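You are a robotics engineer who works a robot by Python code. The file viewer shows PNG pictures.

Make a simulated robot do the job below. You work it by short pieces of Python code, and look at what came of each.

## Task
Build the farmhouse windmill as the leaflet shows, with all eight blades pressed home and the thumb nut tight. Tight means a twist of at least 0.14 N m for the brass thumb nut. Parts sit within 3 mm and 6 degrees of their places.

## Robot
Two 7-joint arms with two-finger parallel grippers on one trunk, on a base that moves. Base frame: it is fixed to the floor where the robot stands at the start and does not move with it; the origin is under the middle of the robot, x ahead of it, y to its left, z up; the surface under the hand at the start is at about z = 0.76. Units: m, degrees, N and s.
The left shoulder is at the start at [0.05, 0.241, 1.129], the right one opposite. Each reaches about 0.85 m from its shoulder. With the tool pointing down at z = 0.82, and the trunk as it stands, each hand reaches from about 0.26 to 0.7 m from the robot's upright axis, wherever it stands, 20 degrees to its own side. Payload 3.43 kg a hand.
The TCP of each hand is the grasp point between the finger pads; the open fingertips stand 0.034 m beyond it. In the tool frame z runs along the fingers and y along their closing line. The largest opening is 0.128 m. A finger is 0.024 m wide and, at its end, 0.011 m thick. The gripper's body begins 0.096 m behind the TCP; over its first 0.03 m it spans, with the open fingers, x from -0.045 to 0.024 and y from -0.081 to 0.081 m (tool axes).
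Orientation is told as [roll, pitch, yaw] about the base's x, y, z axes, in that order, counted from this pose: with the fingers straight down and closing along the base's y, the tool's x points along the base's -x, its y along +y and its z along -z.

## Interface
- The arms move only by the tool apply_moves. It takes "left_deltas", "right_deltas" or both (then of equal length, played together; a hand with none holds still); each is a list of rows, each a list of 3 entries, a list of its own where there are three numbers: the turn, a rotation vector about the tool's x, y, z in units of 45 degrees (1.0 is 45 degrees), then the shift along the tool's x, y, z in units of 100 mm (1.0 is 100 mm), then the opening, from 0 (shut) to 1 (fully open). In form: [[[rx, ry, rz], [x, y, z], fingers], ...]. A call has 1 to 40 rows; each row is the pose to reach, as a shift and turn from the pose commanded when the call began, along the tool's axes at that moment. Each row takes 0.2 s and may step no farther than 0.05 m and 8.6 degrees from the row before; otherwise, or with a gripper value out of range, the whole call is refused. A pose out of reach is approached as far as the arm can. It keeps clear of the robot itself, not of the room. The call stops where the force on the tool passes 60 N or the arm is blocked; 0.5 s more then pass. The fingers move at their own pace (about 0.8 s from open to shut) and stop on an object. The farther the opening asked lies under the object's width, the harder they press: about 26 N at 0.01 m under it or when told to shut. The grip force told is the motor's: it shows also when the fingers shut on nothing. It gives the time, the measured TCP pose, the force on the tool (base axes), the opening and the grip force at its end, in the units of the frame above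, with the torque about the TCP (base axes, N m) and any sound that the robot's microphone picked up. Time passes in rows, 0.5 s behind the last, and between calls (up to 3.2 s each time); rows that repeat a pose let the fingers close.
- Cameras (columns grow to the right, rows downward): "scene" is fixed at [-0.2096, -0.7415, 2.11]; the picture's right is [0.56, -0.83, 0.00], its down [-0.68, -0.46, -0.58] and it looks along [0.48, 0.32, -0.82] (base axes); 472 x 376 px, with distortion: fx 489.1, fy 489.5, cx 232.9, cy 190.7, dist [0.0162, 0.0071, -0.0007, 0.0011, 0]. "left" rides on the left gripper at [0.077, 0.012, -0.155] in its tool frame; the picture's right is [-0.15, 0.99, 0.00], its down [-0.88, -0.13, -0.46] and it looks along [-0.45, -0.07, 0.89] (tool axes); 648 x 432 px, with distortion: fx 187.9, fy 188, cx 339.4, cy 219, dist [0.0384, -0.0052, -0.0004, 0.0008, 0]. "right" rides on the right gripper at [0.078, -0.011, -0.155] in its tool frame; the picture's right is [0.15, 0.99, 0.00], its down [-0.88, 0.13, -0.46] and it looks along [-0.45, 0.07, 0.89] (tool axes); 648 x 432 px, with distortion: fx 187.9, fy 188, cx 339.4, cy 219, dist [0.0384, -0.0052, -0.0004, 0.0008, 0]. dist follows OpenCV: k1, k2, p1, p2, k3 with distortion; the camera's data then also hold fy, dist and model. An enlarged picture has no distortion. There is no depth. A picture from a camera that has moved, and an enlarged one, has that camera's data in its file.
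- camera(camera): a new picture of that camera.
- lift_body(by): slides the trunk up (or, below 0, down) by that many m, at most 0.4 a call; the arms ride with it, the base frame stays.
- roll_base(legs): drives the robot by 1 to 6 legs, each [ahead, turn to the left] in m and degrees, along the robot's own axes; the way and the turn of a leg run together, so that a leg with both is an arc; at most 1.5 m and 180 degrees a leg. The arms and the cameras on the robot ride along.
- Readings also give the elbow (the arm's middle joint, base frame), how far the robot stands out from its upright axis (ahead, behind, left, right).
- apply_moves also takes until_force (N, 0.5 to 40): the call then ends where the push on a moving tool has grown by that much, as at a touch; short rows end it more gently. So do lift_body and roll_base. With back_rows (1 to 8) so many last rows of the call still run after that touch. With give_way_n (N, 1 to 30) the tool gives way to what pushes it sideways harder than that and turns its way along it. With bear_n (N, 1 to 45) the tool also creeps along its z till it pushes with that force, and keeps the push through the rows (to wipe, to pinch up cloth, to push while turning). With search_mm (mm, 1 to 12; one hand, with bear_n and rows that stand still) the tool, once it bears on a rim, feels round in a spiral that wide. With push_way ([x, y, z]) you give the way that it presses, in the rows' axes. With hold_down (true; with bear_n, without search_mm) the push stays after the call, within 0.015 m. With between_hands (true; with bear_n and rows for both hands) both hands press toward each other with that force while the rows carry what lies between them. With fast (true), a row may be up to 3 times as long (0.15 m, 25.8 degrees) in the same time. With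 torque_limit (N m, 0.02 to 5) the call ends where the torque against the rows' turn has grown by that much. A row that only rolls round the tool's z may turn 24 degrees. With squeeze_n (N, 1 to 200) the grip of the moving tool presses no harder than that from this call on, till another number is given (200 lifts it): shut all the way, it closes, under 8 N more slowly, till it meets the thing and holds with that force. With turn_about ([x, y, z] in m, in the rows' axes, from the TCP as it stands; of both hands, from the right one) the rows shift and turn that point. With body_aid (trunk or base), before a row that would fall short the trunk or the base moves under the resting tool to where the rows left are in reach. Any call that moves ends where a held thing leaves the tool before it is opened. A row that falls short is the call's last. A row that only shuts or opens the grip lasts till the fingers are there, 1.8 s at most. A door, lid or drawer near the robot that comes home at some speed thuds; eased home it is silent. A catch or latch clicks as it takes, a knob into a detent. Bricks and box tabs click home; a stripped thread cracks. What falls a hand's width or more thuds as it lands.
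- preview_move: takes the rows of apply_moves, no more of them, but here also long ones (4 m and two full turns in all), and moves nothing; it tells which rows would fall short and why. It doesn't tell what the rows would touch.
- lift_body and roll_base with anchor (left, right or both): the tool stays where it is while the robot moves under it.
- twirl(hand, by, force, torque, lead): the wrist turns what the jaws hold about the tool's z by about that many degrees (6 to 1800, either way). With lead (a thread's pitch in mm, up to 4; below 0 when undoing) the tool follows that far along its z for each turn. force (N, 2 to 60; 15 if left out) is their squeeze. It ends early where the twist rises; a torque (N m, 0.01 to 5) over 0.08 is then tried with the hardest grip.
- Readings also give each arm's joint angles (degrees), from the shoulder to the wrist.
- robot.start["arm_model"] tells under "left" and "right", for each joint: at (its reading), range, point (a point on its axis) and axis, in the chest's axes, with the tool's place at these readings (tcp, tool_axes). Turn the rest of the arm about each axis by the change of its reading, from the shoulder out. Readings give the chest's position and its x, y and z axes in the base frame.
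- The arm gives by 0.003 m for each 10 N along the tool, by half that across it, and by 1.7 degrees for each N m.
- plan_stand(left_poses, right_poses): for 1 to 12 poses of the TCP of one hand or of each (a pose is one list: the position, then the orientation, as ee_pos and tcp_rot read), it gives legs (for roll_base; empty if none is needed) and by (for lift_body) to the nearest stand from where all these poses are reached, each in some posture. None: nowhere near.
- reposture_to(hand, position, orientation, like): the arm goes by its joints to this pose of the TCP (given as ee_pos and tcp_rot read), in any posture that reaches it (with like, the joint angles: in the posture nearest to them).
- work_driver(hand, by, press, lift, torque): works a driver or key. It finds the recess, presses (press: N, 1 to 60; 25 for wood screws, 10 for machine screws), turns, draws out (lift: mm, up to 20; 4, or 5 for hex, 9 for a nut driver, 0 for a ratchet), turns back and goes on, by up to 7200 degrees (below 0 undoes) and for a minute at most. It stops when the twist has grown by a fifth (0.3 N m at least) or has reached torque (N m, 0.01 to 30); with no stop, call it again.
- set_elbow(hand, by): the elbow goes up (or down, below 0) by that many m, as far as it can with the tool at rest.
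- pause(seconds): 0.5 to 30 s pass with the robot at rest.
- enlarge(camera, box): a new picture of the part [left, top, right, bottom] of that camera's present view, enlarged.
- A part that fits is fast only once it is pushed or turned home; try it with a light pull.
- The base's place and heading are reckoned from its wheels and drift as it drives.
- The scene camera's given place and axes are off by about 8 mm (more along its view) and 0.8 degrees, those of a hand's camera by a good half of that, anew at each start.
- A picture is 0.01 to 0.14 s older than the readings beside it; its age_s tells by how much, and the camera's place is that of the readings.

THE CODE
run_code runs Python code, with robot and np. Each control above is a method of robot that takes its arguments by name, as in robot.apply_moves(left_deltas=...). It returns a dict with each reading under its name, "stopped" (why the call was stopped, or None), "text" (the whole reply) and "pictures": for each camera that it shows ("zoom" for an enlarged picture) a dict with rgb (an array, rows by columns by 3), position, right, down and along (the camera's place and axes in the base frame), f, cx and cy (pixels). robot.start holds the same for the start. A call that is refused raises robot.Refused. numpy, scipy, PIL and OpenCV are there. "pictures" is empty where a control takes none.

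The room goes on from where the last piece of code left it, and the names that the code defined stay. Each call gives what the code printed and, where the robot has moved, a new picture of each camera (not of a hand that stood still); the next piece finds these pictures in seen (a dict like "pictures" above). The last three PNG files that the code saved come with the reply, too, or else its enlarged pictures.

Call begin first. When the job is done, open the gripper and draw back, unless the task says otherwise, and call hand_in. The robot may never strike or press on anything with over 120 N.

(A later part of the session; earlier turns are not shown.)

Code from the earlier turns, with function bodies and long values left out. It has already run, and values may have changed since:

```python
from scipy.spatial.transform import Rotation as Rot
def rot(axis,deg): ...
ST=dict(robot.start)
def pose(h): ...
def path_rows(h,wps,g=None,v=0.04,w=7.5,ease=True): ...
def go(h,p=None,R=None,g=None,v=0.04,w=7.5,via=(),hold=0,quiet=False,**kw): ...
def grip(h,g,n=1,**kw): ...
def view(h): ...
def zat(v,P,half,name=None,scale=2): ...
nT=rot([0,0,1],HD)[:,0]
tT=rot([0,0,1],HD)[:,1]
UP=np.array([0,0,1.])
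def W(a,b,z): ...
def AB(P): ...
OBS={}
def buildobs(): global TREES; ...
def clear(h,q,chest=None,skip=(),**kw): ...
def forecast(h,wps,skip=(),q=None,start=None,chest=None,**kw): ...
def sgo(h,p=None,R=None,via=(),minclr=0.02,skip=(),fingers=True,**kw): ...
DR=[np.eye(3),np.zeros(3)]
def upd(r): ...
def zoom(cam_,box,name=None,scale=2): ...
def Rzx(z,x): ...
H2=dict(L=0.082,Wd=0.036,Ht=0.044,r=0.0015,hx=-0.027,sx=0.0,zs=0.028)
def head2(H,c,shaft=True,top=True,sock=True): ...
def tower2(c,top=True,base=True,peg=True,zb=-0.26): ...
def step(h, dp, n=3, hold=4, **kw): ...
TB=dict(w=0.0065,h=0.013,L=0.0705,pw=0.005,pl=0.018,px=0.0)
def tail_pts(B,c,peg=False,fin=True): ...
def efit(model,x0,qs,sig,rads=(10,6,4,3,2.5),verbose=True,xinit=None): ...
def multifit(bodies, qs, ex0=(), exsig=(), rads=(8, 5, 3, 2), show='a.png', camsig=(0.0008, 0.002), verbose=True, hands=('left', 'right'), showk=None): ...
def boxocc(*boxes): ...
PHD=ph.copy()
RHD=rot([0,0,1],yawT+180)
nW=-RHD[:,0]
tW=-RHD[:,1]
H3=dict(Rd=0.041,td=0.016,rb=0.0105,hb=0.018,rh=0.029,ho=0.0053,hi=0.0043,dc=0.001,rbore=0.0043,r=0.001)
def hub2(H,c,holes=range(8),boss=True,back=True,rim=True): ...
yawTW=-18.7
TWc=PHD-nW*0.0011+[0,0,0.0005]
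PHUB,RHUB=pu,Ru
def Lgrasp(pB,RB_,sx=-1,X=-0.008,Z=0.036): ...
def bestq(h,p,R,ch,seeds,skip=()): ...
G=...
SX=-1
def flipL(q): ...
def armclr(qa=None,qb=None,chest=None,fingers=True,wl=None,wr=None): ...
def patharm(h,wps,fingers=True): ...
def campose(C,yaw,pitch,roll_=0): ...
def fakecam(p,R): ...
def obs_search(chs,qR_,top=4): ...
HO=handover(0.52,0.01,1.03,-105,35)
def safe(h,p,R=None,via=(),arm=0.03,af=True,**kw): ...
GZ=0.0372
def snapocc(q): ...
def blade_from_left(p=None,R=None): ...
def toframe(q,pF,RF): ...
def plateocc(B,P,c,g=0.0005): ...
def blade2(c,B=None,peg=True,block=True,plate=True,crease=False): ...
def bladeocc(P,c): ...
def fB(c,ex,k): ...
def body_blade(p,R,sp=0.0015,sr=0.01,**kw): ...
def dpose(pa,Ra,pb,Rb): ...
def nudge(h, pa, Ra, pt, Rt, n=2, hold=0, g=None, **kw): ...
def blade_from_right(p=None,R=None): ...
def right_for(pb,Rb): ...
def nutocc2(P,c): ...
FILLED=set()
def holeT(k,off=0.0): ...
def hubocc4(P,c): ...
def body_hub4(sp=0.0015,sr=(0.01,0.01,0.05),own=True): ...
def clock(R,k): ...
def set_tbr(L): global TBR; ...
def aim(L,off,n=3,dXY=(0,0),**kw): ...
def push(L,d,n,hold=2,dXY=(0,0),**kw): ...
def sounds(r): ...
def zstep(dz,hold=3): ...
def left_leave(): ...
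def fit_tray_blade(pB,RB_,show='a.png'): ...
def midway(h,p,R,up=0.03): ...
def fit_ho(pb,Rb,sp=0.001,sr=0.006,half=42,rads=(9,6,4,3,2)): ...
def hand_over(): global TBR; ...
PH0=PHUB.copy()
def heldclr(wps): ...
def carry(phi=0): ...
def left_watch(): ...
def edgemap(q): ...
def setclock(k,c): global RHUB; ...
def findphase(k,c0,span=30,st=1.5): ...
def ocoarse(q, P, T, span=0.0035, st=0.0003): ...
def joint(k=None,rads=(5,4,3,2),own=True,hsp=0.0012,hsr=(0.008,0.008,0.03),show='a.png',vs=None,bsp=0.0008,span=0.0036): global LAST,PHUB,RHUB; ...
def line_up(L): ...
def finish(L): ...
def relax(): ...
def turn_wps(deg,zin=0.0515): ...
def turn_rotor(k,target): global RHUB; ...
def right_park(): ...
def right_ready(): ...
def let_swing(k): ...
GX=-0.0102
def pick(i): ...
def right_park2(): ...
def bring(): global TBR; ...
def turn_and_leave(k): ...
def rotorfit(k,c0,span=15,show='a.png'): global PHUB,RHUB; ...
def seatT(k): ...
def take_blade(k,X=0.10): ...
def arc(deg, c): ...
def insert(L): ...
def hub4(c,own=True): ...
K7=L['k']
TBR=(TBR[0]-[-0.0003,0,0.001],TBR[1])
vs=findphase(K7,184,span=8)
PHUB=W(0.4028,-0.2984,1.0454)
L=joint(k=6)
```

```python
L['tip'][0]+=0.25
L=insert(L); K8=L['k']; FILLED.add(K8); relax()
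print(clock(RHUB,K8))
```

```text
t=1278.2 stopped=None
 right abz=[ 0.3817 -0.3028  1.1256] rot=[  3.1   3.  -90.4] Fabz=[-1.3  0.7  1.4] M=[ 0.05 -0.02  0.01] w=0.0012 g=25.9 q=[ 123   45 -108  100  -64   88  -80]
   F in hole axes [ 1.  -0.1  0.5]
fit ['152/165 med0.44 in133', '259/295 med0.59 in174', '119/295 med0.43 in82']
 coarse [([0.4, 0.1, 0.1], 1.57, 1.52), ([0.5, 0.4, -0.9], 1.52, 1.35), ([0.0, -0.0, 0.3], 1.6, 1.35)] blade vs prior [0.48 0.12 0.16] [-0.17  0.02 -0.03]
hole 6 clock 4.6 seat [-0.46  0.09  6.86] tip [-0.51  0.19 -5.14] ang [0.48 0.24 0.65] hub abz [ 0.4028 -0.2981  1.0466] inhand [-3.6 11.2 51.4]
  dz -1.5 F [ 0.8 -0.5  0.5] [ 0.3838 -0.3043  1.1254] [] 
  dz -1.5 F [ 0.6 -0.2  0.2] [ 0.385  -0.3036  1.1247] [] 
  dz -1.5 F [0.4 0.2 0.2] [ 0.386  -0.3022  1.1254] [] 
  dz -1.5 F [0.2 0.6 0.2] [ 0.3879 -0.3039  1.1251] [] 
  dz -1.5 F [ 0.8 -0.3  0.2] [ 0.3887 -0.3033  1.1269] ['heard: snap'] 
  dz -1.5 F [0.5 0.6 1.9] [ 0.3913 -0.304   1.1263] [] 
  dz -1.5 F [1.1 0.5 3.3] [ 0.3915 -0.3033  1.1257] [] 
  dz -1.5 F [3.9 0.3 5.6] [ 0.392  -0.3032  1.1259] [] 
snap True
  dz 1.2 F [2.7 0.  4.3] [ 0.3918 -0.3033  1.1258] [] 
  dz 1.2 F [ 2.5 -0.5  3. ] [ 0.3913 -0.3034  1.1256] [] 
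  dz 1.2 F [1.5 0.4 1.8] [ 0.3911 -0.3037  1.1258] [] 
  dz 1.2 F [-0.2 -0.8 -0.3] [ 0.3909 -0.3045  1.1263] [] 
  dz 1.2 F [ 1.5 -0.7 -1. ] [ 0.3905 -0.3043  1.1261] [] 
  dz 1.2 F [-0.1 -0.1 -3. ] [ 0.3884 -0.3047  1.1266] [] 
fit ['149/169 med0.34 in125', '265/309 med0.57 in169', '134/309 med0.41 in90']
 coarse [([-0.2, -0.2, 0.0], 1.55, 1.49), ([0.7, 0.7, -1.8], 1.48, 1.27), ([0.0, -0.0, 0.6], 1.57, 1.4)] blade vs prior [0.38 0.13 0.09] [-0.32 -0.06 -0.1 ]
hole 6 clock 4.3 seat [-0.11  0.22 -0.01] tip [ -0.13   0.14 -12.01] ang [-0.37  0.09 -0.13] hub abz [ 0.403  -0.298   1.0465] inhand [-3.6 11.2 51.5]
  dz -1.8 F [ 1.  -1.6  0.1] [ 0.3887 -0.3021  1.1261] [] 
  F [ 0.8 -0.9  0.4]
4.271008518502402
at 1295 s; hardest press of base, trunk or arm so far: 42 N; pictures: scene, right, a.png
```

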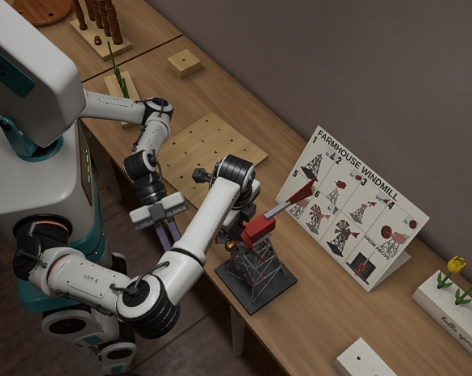

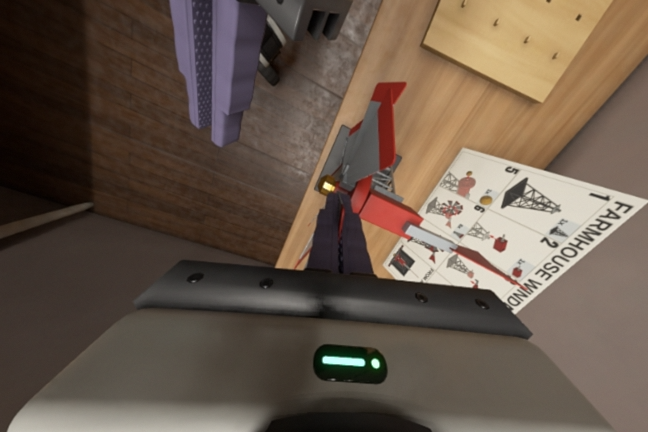

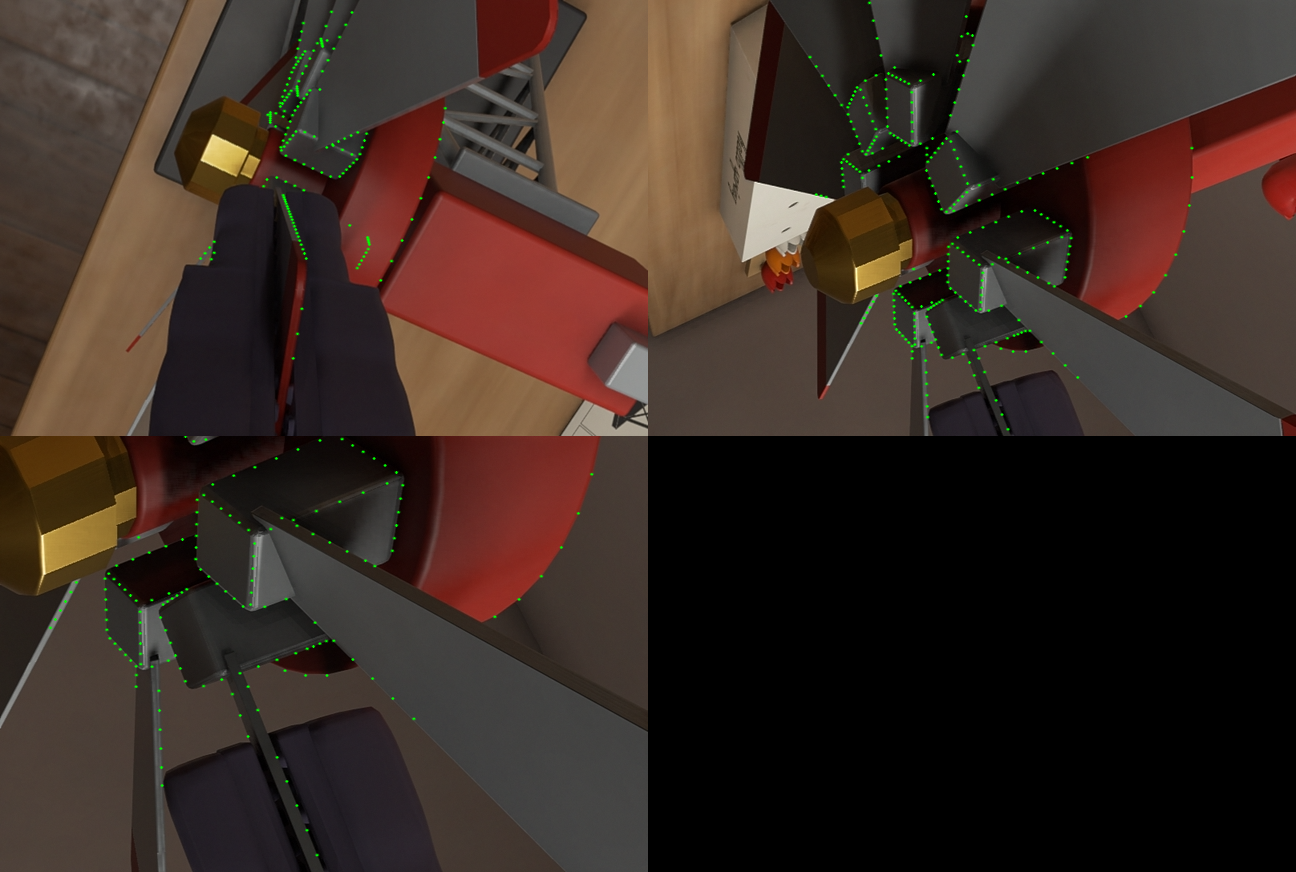

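```python
turn_rotor(K8,0.0); relax()
grip('right',0.06,2); grip('right',0.25,1)
p0,R0_=pose('right'); go('right',p0-0.095*R0_[:,2],R0_,v=0.02)
right_park2()
OWNPLATE=True
upd(robot.pause(seconds=2))
rotorfit(K8,0,span=12)
```

```text
turned [-0.2 -0.5  0.1] [ 123.   41. -108.  100.  -67.   89.  -77.] None []
  F [ 0.1 -0.2 -0.1]
t=1297.3 stopped=None
 right abz=[ 0.3904 -0.297   1.1266] rot=[  1.9  -0.9 -90.6] Fabz=[0.1 0.3 0.8] M=[-0.01 -0.    0.  ] w=0.0086 g=0.1 q=[ 123   41 -108  100  -67   89  -77]
t=1298.1 stopped=None
 right abz=[ 0.3904 -0.297   1.1266] rot=[  1.9  -0.9 -90.6] Fabz=[-0.3 -0.9 -0.3] M=[ 0.04  0.02 -0.01] w=0.0325 g=0.1 q=[ 123   41 -108  100  -67   89  -77]
t=1299.6 stopped=None
 right abz=[ 0.3839 -0.2988  1.2208] rot=[  1.9  -0.9 -90.7] Fabz=[-0.2  0.8 -0.3] M=[-0.   -0.02  0.04] w=0.0325 g=0.1 q=[ 130   38 -104   90  -60  100  -81]
t=1301.0 stopped=None
 right abz=[ 0.3453 -0.2991  1.2256] rot=[  2.   -1.  -90.5] Fabz=[-0.8  0.3  0.6] M=[ 0.01  0.01 -0.03] w=0.0198 g=0.0 q=[ 134   44 -104   98  -58  101  -78]
phase of 6 -1.5 score 51.4 median 33.9
fit ['395/415 med0.30 in340', '369/618 med0.49 in277']
hub [ 0.4029 -0.2992  1.0453] axis [-0.999  0.016 -0.033] [(0, -90.3), (1, -135.4), (2, 179.4), (3, 134.5), (4, 89.7), (5, 44.6), (6, -0.6), (7, -45.5)]
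at 1305 s; hardest press of base, trunk or arm so far: 42 N; pictures: scene, right, a.png
```

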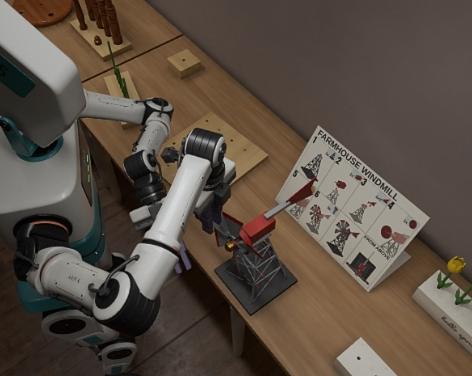

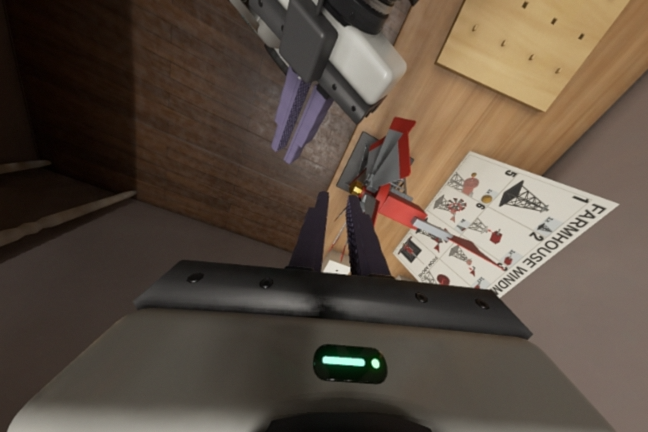

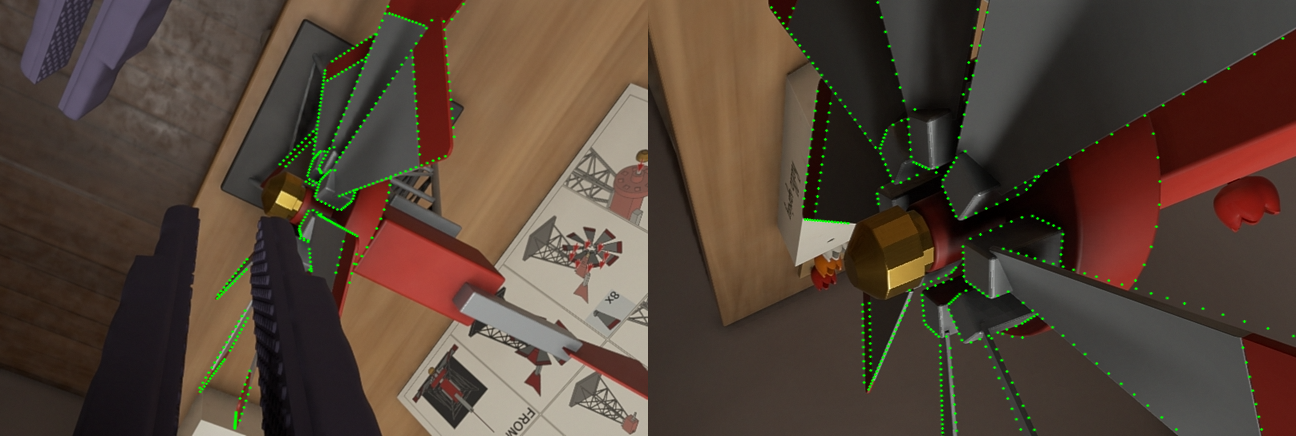

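```python
left_leave()
p,R=campose(W(0.49,-0.03,1.03),-92,28,0)
print(AB(p),forecast('left',[(p,R)],w=0.128),patharm('left',[(p,R)]))
safe('left',p,R,g=1.0,minclr=0.03)
vl=view('left')
q1=zat(vl,PHD+[0,0,0.02]-0.01*nW,50,'z1.png'); q2=zat(vl,PHD+[0,0,0.03]+0.03*nW,100,'z2.png')
```

```text
[ 0.4719 -0.2029  1.0258] ((-0.011, 'rotor', 38), np.float64(4.208751200578047e-14), array([ 55.7156,  30.753 , -65.2833, 108.6871,  62.0101, -41.5654,   1.7918])) (0.17, 0.134)
t=1309.7 stopped=None
 left abz=[ 0.4678 -0.1992  1.0263] rot=[   0.2  -62.2 -110.7] Fabz=[-1.1 10.1 -1.9] M=[-0.16 -0.08 -0.78] w=0.1278 g=0.0 q=[ 56  31 -66 109  63 -41   1]
  forecast (0.031, 'rotor', 38) now (-0.008, 'rotor', 44)
at 1310 s; hardest press of base, trunk or arm so far: 42 N; pictures: scene, left, z1.png, z2.png
```

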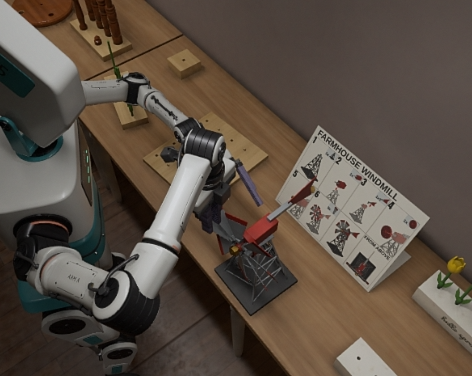

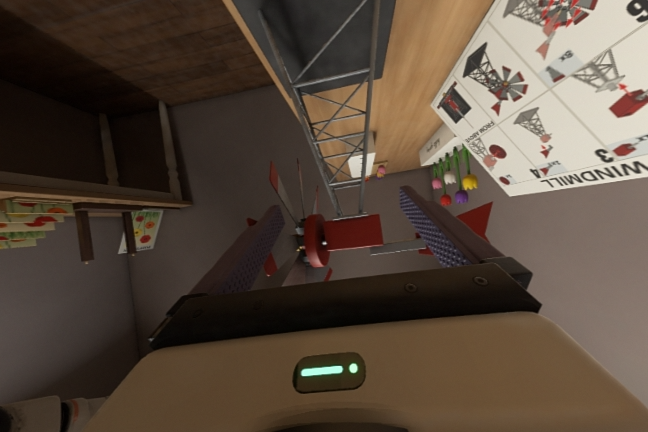

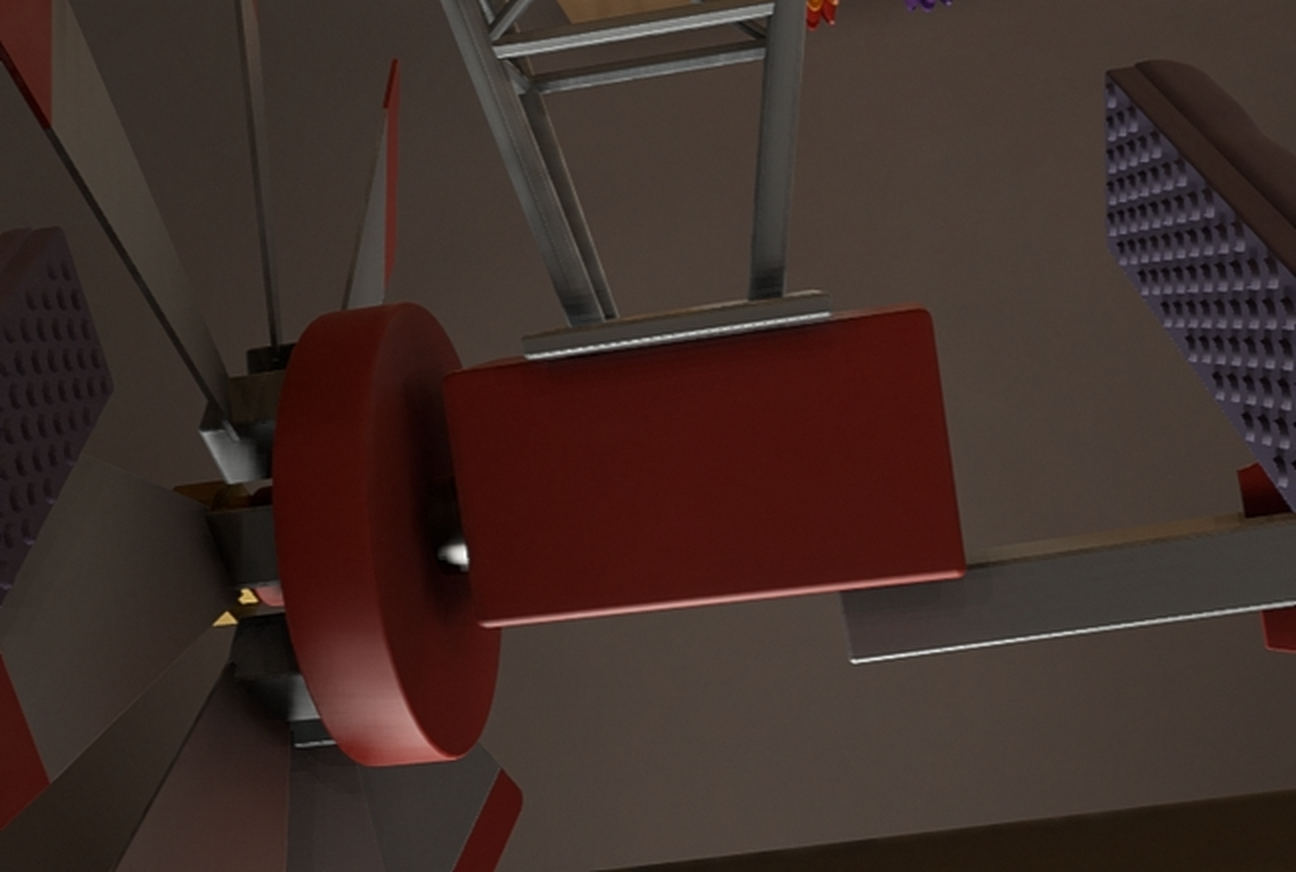

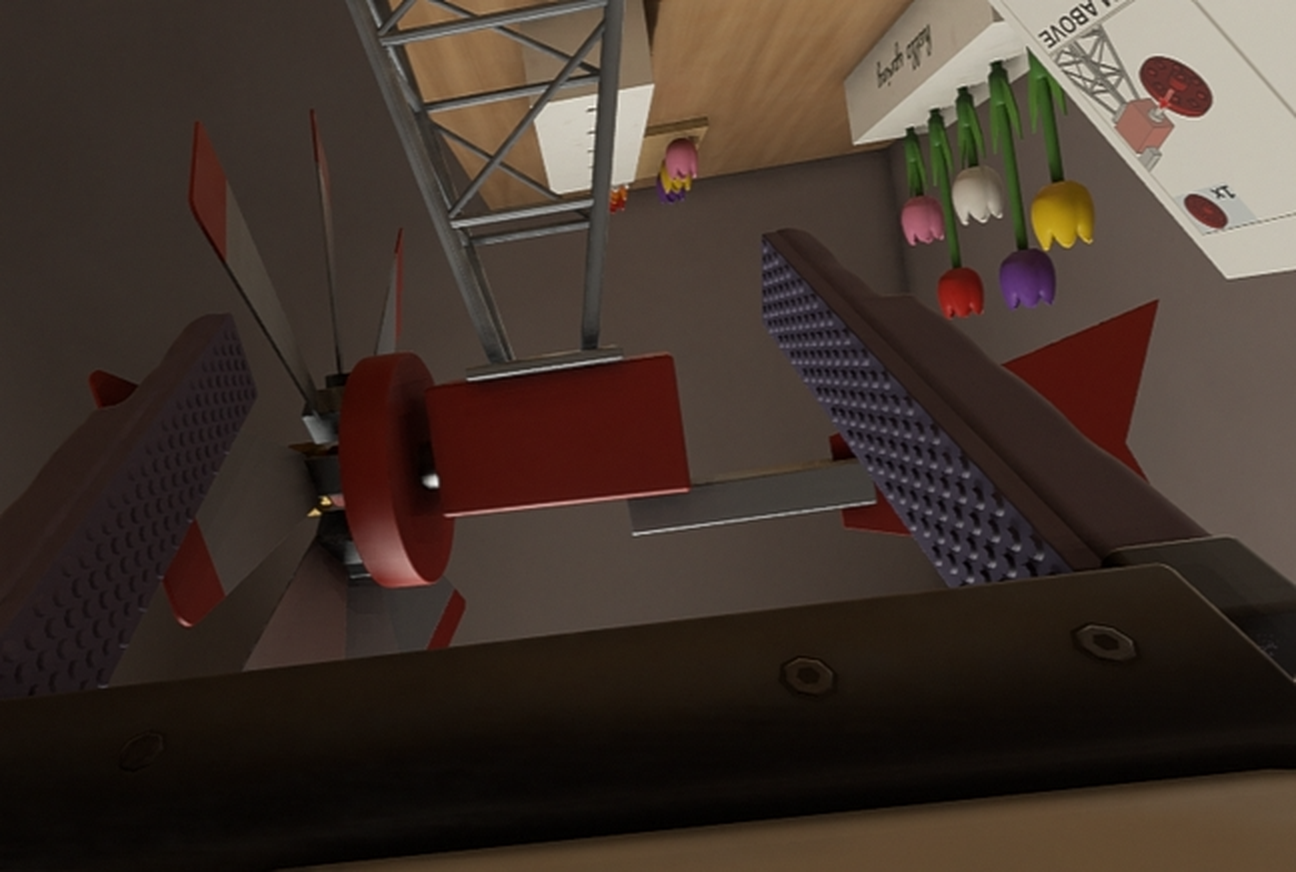

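```python
s0=zoom('scene',[170,170,330,320],'z1.png')
for i in range(6):
    r=step('left',0.003*tT+0.0005*nT,n=3,hold=2)
    F=AB(DR[0]@np.array(r['left_mean force'])); print('   ',np.round(F,1),sounds(r))
    if np.linalg.norm(F)<1.0 and i>=2: break
s1=zoom('scene',[170,170,330,320],'z2.png')
```

```text
t=1311.2 stopped=None
 left abz=[ 0.4658 -0.1986  1.0259] rot=[   0.2  -62.4 -111.2] Fabz=[-0.5 10.8 -0.8] M=[-0.16 -0.05 -0.79] w=0.1278 g=0.0 q=[ 56  32 -66 109  64 -41   0]
    [-1.4 10.2 -0.7] []
t=1312.3 stopped=None
 left abz=[ 0.4689 -0.1942  1.0266] rot=[   0.4  -62.3 -111.2] Fabz=[-2.1 10.  -0.1] M=[-0.14 -0.08 -0.84] w=0.1278 g=0.1 q=[ 56  32 -66 110  65 -41  -1]
    [-2.3 10.  -1.3] []
t=1313.4 stopped=None
 left abz=[ 0.4678 -0.1906  1.0273] rot=[   0.3  -62.4 -111.4] Fabz=[-2.7 10.4 -0.2] M=[-0.18 -0.1  -0.8 ] w=0.1278 g=0.1 q=[ 56  33 -65 110  65 -41  -1]
    [-2.8 10.6 -0.2] []
t=1314.5 stopped=None
 left abz=[ 0.4685 -0.1879  1.0275] rot=[   0.4  -62.3 -111.2] Fabz=[-3.2 10.1 -0.7] M=[-0.17 -0.09 -0.79] w=0.1278 g=0.0 q=[ 56  34 -65 110  65 -41  -1]
    [-2.4 10.3 -0.8] []
t=1315.6 stopped=None
 left abz=[ 0.4695 -0.186   1.0283] rot=[   0.2  -62.5 -110.7] Fabz=[-1.9  8.6 -0.1] M=[-0.14 -0.04 -0.67] w=0.1278 g=0.1 q=[ 56  34 -65 111  65 -41   0]
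    [-1.3  7.6 -0.8] []
t=1316.7 stopped=None
 left abz=[ 0.4711 -0.1851  1.0268] rot=[   0.1  -62.3 -110.3] Fabz=[-1.1  4.9 -0.1] M=[-0.12 -0.04 -0.36] w=0.1278 g=0.1 q=[ 55  34 -65 111  64 -41   0]
    [-1.2  4.7 -0.1] []
at 1317 s; hardest press of base, trunk or arm so far: 42 N; pictures: scene, left, z1.png, z2.png
```

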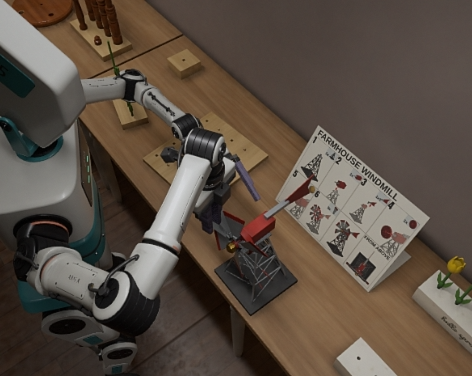

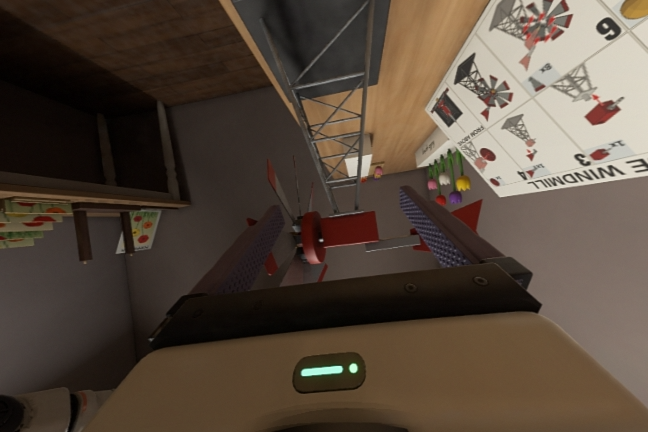

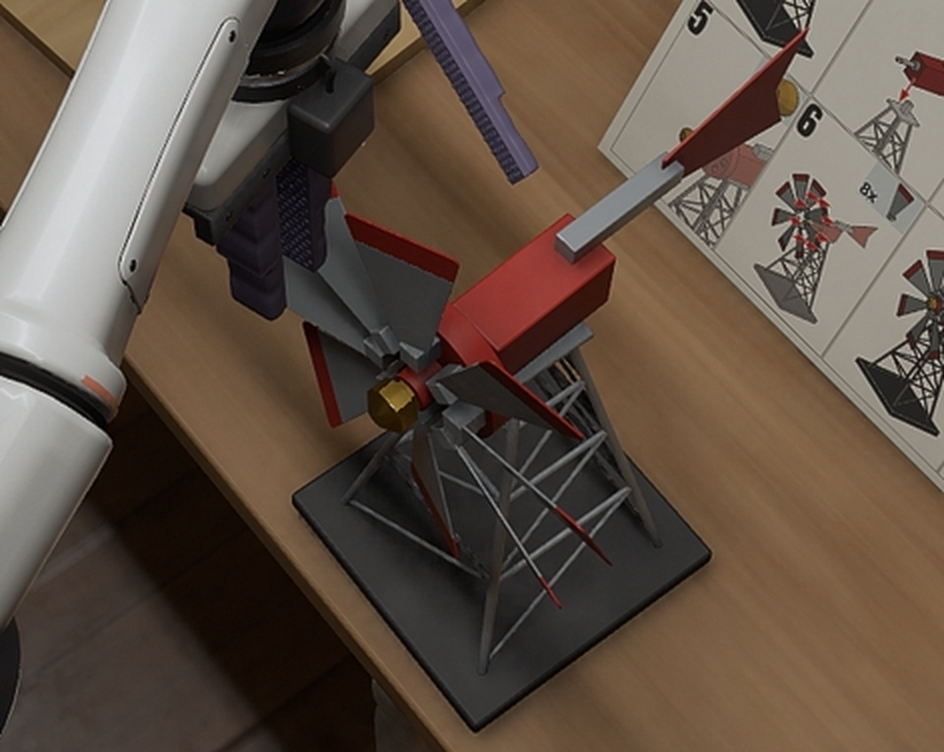

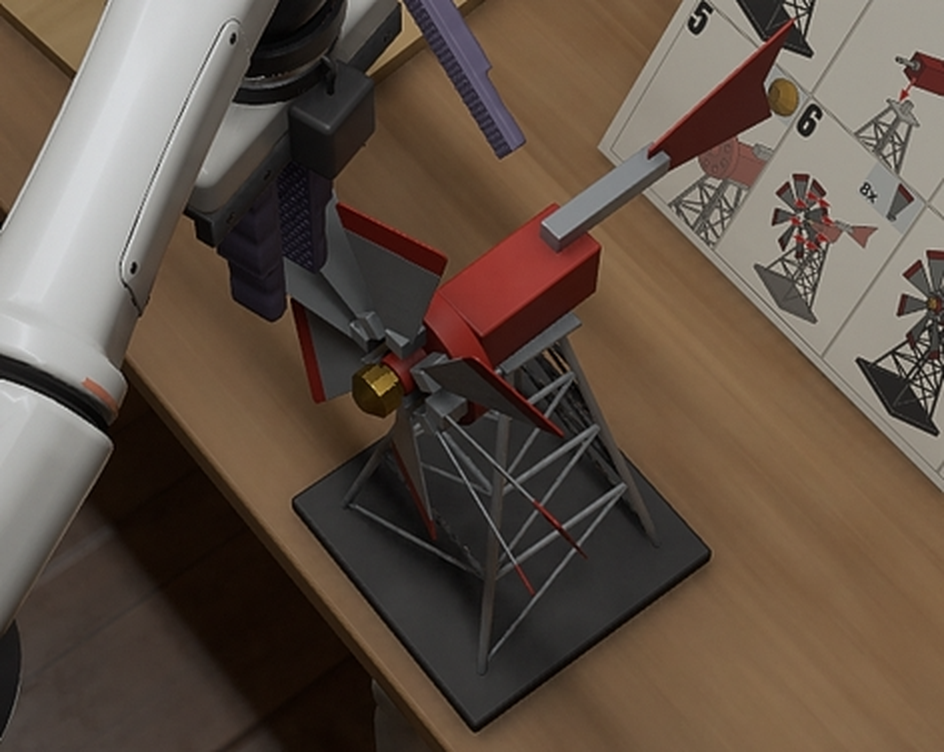

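```python
for i in range(6):
    r=step('left',0.003*tT+0.0005*nT,n=3,hold=2)
    F=AB(DR[0]@np.array(r['left_mean force'])); print('   ',np.round(F,1),sounds(r))
    if np.linalg.norm(F)<0.9 and i>=2: break
r=step('left',0.07*tT+0.01*nT,n=7,hold=2,until_force=3)
print(clear('left',ST['left_joint angles'],w=0.128)); print([l for l in r['text'].split('\n') if 'hardest' in l or 'stops' in l])
s1=zoom('scene',[170,170,330,320],'z1.png')
vl=view('left'); q2=zat(vl,PHD+[0,0,0.02]+0.0*nW,75,'z2.png')
```

```text
t=1317.8 stopped=None
 left abz=[ 0.472  -0.1818  1.0268] rot=[   0.   -62.1 -109.8] Fabz=[-0.7  1.   0.9] M=[-0.01 -0.   -0.12] w=0.1278 g=0.0 q=[ 55  35 -65 112  64 -41   1]
    [-0.5  1.3  0. ] []
t=1318.9 stopped=None
 left abz=[ 0.4745 -0.1788  1.0274] rot=[  -0.1  -62.1 -109.4] Fabz=[-1.3 -0.5  0.6] M=[-0.01 -0.01  0.03] w=0.1278 g=0.1 q=[ 55  35 -64 112  64 -41   1]
    [-0.2 -0.   0.3] []
t=1320.0 stopped=None
 left abz=[ 0.4733 -0.1757  1.0271] rot=[   0.   -62.1 -109.5] Fabz=[-0.4  0.2 -0.2] M=[ 0.01 -0.01  0.02] w=0.1278 g=0.1 q=[ 55  36 -64 113  64 -41   1]
    [ 0.   0.1 -0. ] []
t=1323.4 stopped=None
 left abz=[ 0.4841 -0.105   1.0267] rot=[   0.   -62.1 -109.5] Fabz=[0.5 0.2 0.4] M=[-0.   -0.02  0.02] w=0.1278 g=0.1 q=[ 52  50 -63 120  75 -37  -8]
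(0.04, 'rotor', 44)
['hardest press of base, trunk or arm so far: 42 N', 'stops so far: 1']
at 1324 s; hardest press of base, trunk or arm so far: 42 N; pictures: scene, left, z1.png, z2.png
```

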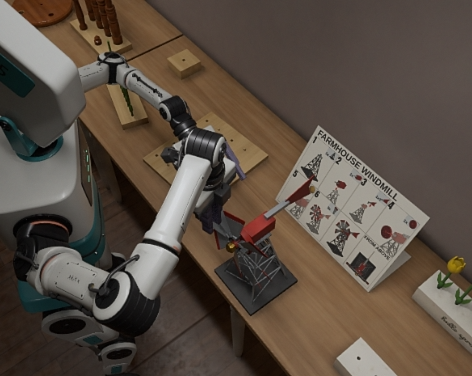

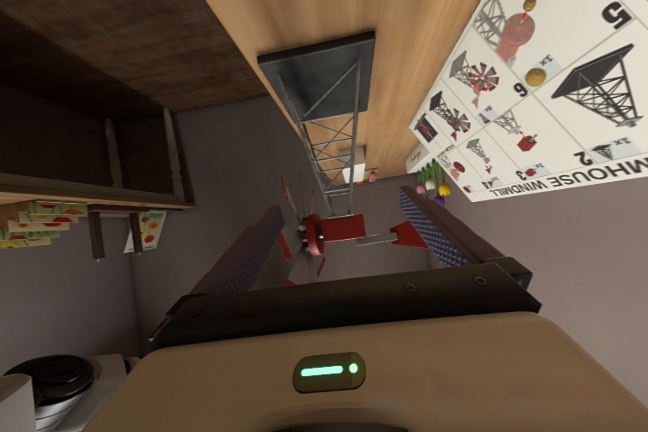

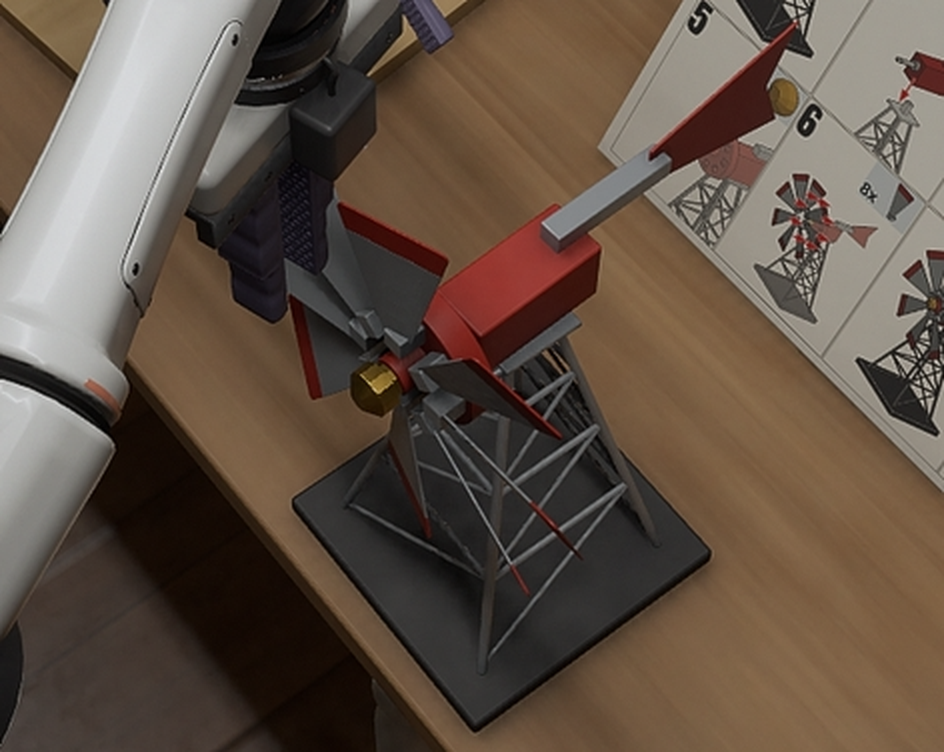

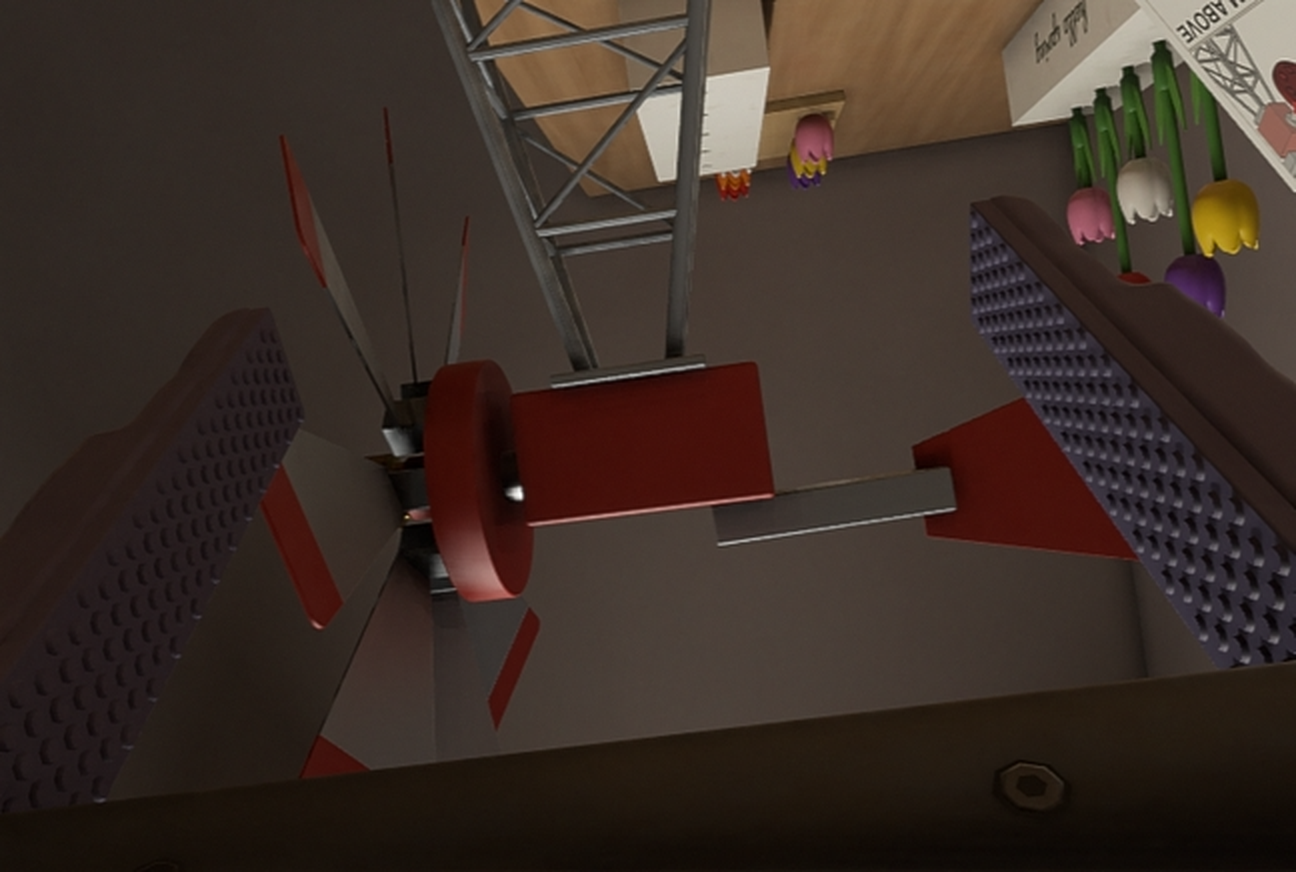

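```python
vl=view('left'); v=view('right')
qs=[zat(vl,PHD+[0,0,0.025]+0.005*nW,42),zat(v,PHD+[0,0,0.04]+0.02*nW,55),zat(vl,TWc-[0,0,0.25],50),zat(v,TWc-[0,0,0.25],55)]
Rt=rot([0,0,1],yawTW)
sh=-0.003*nW-0.002*UP
tower=dict(p=TWc+sh,R=Rt,sp=0.003,sr=np.array([0.002,0.002,0.01]),f=lambda c,ex,k:tower2(c,peg=False,top=k<2,base=k>=2))
head=dict(p=PHD+sh,R=RHD,sp=0.003,sr=0.02,f=lambda c,ex,k:(lambda a:(a[0],a[1],a[2]&(k<2)))(head2(H2,c,sock=False,shaft=False,top=False)),occ=boxocc(([-0.042,-0.019,0],[0.042,0.019,0.0455])))
Rn=RHD@rot([0,0,1],180); pt0=PHD+sh+RHD@[H2['hx'],0,H2['Ht']]-Rn@[TB['px'],0,0]
tail=dict(p=pt0,R=Rn,sp=0.003,sr=0.03,f=lambda c,ex,k:(lambda a:(a[0],a[1],a[2]&(k<2)))(tail_pts(TB,c)),occ=boxocc(([-0.0075,-0.0075,0],[0.15,0.0075,0.015])))
rotor=dict(p=PHUB,R=RHUB,sp=0.002,sr=np.array([0.02,0.02,1e-4]),f=lambda c,ex,k:(lambda a:(a[0],a[1],a[2]&(k<2)))(hub2(H3,c,holes=(),boss=False)),occ=hubocc4)
PS,_=multifit([tower,head,tail,rotor],qs,rads=(14,10,6,4,3,2),camsig=(0.002,0.004))
(pT,RT),(pH,RH),(pL_,RL_),(pU,RU)=PS
print('tower vs map',dpose(TWc,Rt,pT,RT)); print('head on tower',dpose(pT,RT,pH,RH),' earlier',dpose(TWc,Rt,PHD,RHD))
print('tail on head',dpose(pH+RH@[H2['hx'],0,H2['Ht']],RH@rot([0,0,1],180),pL_+RL_@[TB['px'],0,0],RL_))
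print('hub in head',np.round(RH.T@(pU-pH)*1000,1),np.round(RH.T@RU[:,2],3))
```

```text
fit ['134/147 med0.26 in104', '101/112 med0.11 in91', '46/65 med0.45 in33', '45/45 med0.05 in45']
tower vs map (array([-1.07,  0.24, -0.36]), array([-0.  ,  0.03, -0.23]))
head on tower (array([ 1.93, -0.12, -0.21]), array([   0.34,    0.18, -177.47]))  earlier (array([2.25, 0.18, 0.5 ]), array([   0.6 ,    0.3 , -178.71]))
tail on head (array([ 0.35, -0.41, -0.06]), array([-0.49,  1.32,  0.65]))
hub in head [65.7  0.2 28.2] [ 1.    -0.003 -0.001]
at 1325 s; hardest press of base, trunk or arm so far: 42 N; pictures: scene, a.png
```

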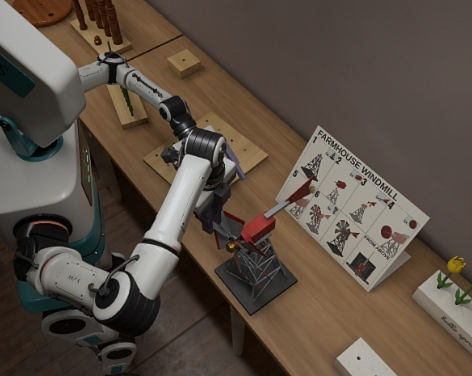

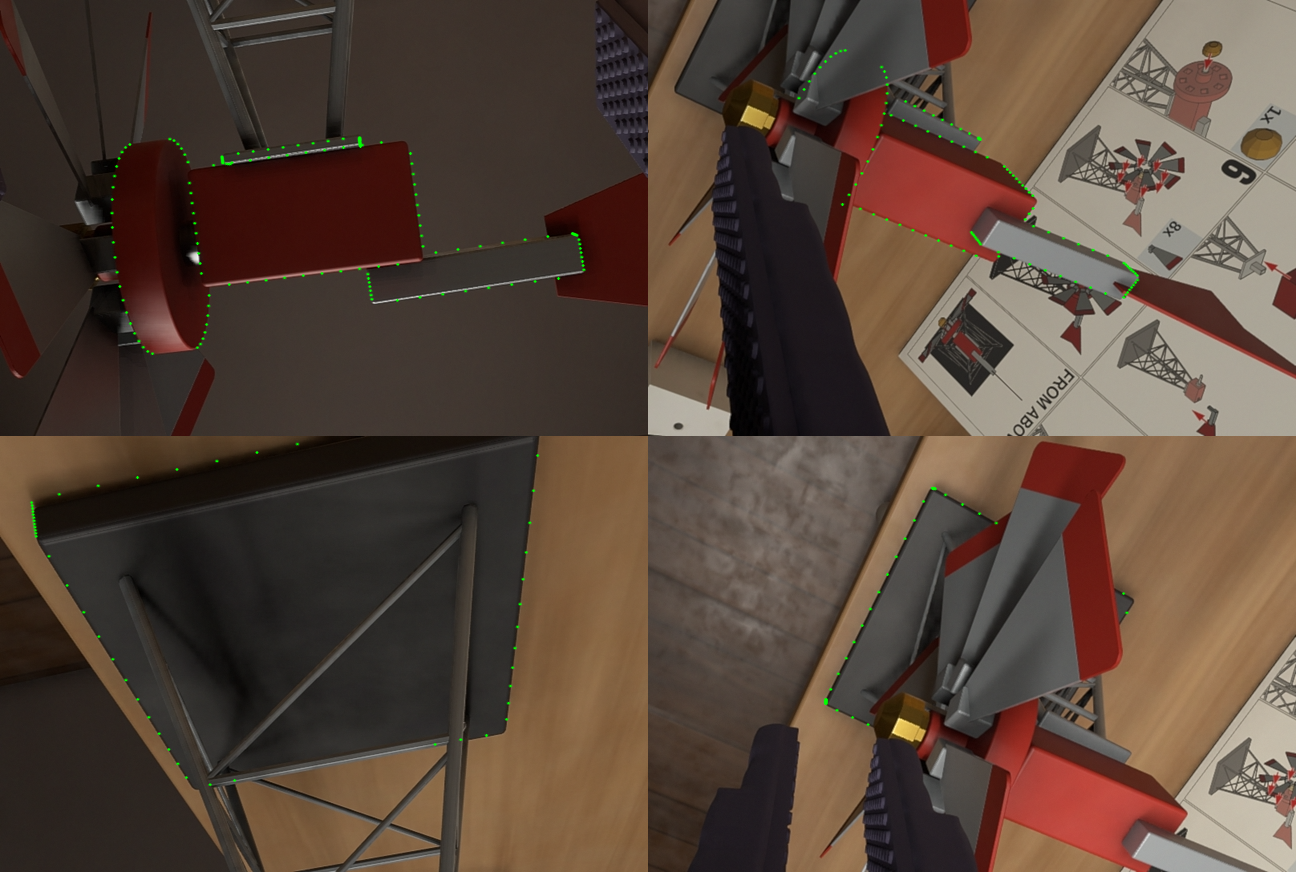

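```python
def safe(h,p,R=None,via=(),arm=0.03,af=True,**kw):
    # the check must hold for the opening asked in the move, too
    w0=ST[h+'_gripper_width']; w1=max(w0,0.128*kw['g']) if kw.get('g') is not None else w0
    for w in {w0,w1}:
        c=forecast(h,list(via)+[(p,R)],skip=kw.get('skip',()),w=w)[0]
        if c[0]<kw.get('minclr',0.02): raise Exception('clearance %s at opening %.3f'%(c,w))
    c=patharm(h,list(via)+[(p,R)],fingers=af)
    if c[0]<arm or c[1]<0.015: raise Exception('arm/self clearance %s'%(c,))
    return sgo(h,p,R,via=via,**kw)
grip('left',0.1,2)
PHUB=pU.copy(); RHUB=RU.copy()
OBS['rotor']=np.vstack([G@np.array([-RU[:,2],np.cross(UP,-RU[:,2]),UP])+PHUB,G@np.array([nW,tW,UP])+PH0]); buildobs()
pm,Rm=Lgrasp(*HO,SX,X=GX,Z=GZ+0.03); safe('left',pm,Rm)
left_watch()
OWNPLATE=True; rotorfit(K8,-4,span=12)
```

```text
t=1326.3 stopped=None
 left abz=[ 0.484  -0.1051  1.0266] rot=[   0.   -62.1 -109.5] Fabz=[0.6 0.2 0.2] M=[-0.01  0.02 -0.01] w=0.0131 g=0.0 q=[ 52  50 -63 120  75 -37  -8]
t=1327.8 stopped=None
 left abz=[0.5363 0.0685 1.0609] rot=[   0.1  -55.2 -122.7] Fabz=[ 0.5 -0.1  0.3] M=[ 0.01 -0.02 -0.01] w=0.0131 g=0.0 q=[ 49  73 -48 110 125 -61 -58]
  forecast (0.089, 'stems', 18) now (0.147, 'stems', 18)
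t=1330.7 stopped=None
 left abz=[ 0.2531 -0.2597  1.0765] rot=[  20.1  -54.1 -143. ] Fabz=[-0.2 -0.1 -0.1] M=[-0.01 -0.   -0.02] w=0.0131 g=0.1 q=[ 65   4 -75 119  44 -64  18]
  forecast (0.038, 'rotor', 24) now (0.038, 'rotor', 24)
phase of 6 -2.5 score 56.9 median 34.8
fit ['368/402 med0.32 in312', '373/620 med0.46 in274']
hub [ 0.4052 -0.3019  1.0472] axis [-1.    -0.022 -0.007] [(0, -91.9), (1, -137.0), (2, 178.0), (3, 133.1), (4, 88.1), (5, 43.0), (6, -2.0), (7, -46.9)]
at 1332 s; hardest press of base, trunk or arm so far: 42 N; pictures: scene, left, a.png
```

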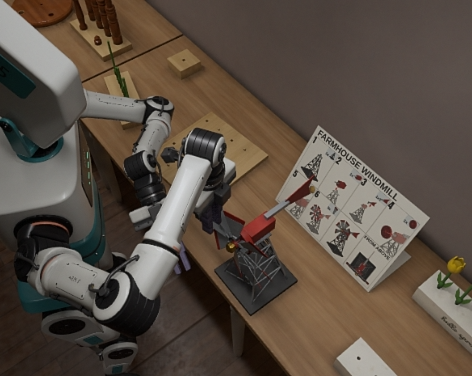

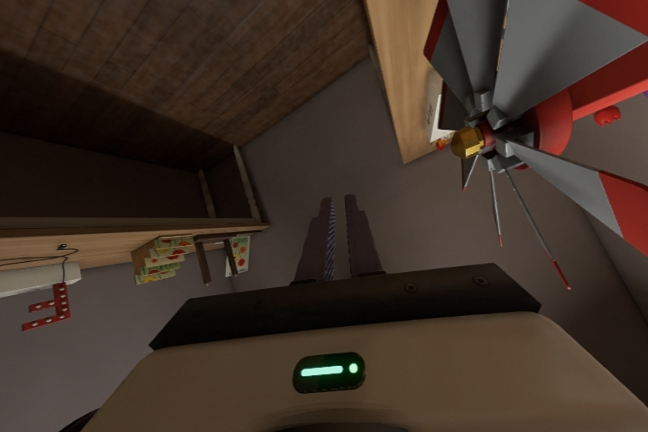

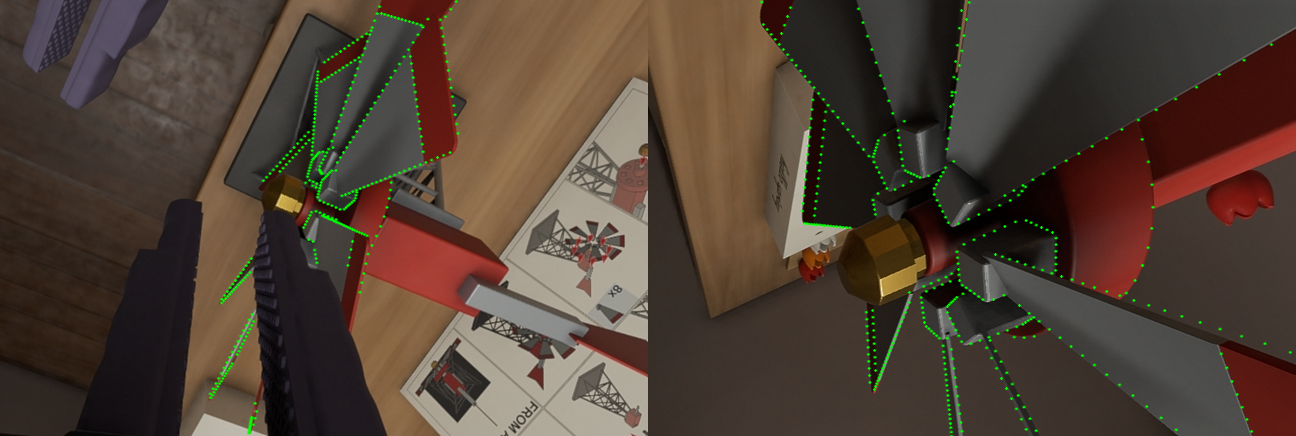

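```python
left_leave()
nTw=RT[:,0]; print(AB(nTw))
RG=Rzx(-UP,nTw); cH=pH+RH@[H2['sx'],0,0]
pG=cH+0.006*nTw+0.046*UP
p0,R0_=pose('right'); rv=Rot.from_matrix(R0_.T@RG).as_rotvec(); print(np.degrees(rv))
Rv=lambda s:R0_@Rot.from_rotvec(rv*s).as_matrix()
viaH=[(W(0.345,-0.17,1.205),Rv(0.3)),(W(0.47,-0.14,1.19),Rv(0.8)),(W(0.485,-0.22,1.15),RG)]
for wps,sk in ((viaH+[(pG+0.07*UP,RG)],()),(viaH+[(pG+0.07*UP,RG),(pG,RG)],('head','tower','tail')),(viaH+[(pG+0.07*UP,RG),(pG,RG)],('head','tower','rotor'))):
    for w in (0.02,0.06): print(forecast('right',wps,skip=sk,w=w))
print(patharm('right',viaH+[(pG+0.07*UP,RG),(pG,RG)]))
print(robot.preview_move(right_deltas=path_rows('right',viaH+[(pG+0.07*UP,RG),(pG,RG)],None,0.05,8.5))['text'])
```

```text
[ 0.9997 -0.0231 -0.0006]
[  0.2731  -0.3781 108.3308]
((0.021, 'rotor', 45), np.float64(1.948822040781857e-15), array([ 129.19  ,   19.288 , -129.9366,   73.3435,  -47.4601,   81.2346,   13.6949]))
((0.006, 'rotor', 45), np.float64(1.948822040781857e-15), array([ 129.19  ,   19.288 , -129.9366,   73.3435,  -47.4601,   81.2346,   13.6949]))
((0.021, 'rotor', 45), np.float64(1.948822040781857e-15), array([ 124.1594,   19.9932, -132.5981,   78.4627,  -50.8883,   72.2551,   16.1912]))
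((0.006, 'rotor', 45), np.float64(1.948822040781857e-15), array([ 124.1594,   19.9932, -132.5981,   78.4627,  -50.8883,   72.2551,   16.1912]))
((0.005, 'tail', 41), np.float64(1.948822040781857e-15), array([ 124.1594,   19.9932, -132.5981,   78.4627,  -50.8883,   72.2551,   16.1912]))
((0.018, 'tail', 45), np.float64(1.948822040781857e-15), array([ 124.1594,   19.9932, -132.5981,   78.4627,  -50.8883,   72.2551,   16.1912]))
(0.209, 0.059)
every row is in reach
at 1335 s; hardest press of base, trunk or arm so far: 42 N; pictures: scene, left
```

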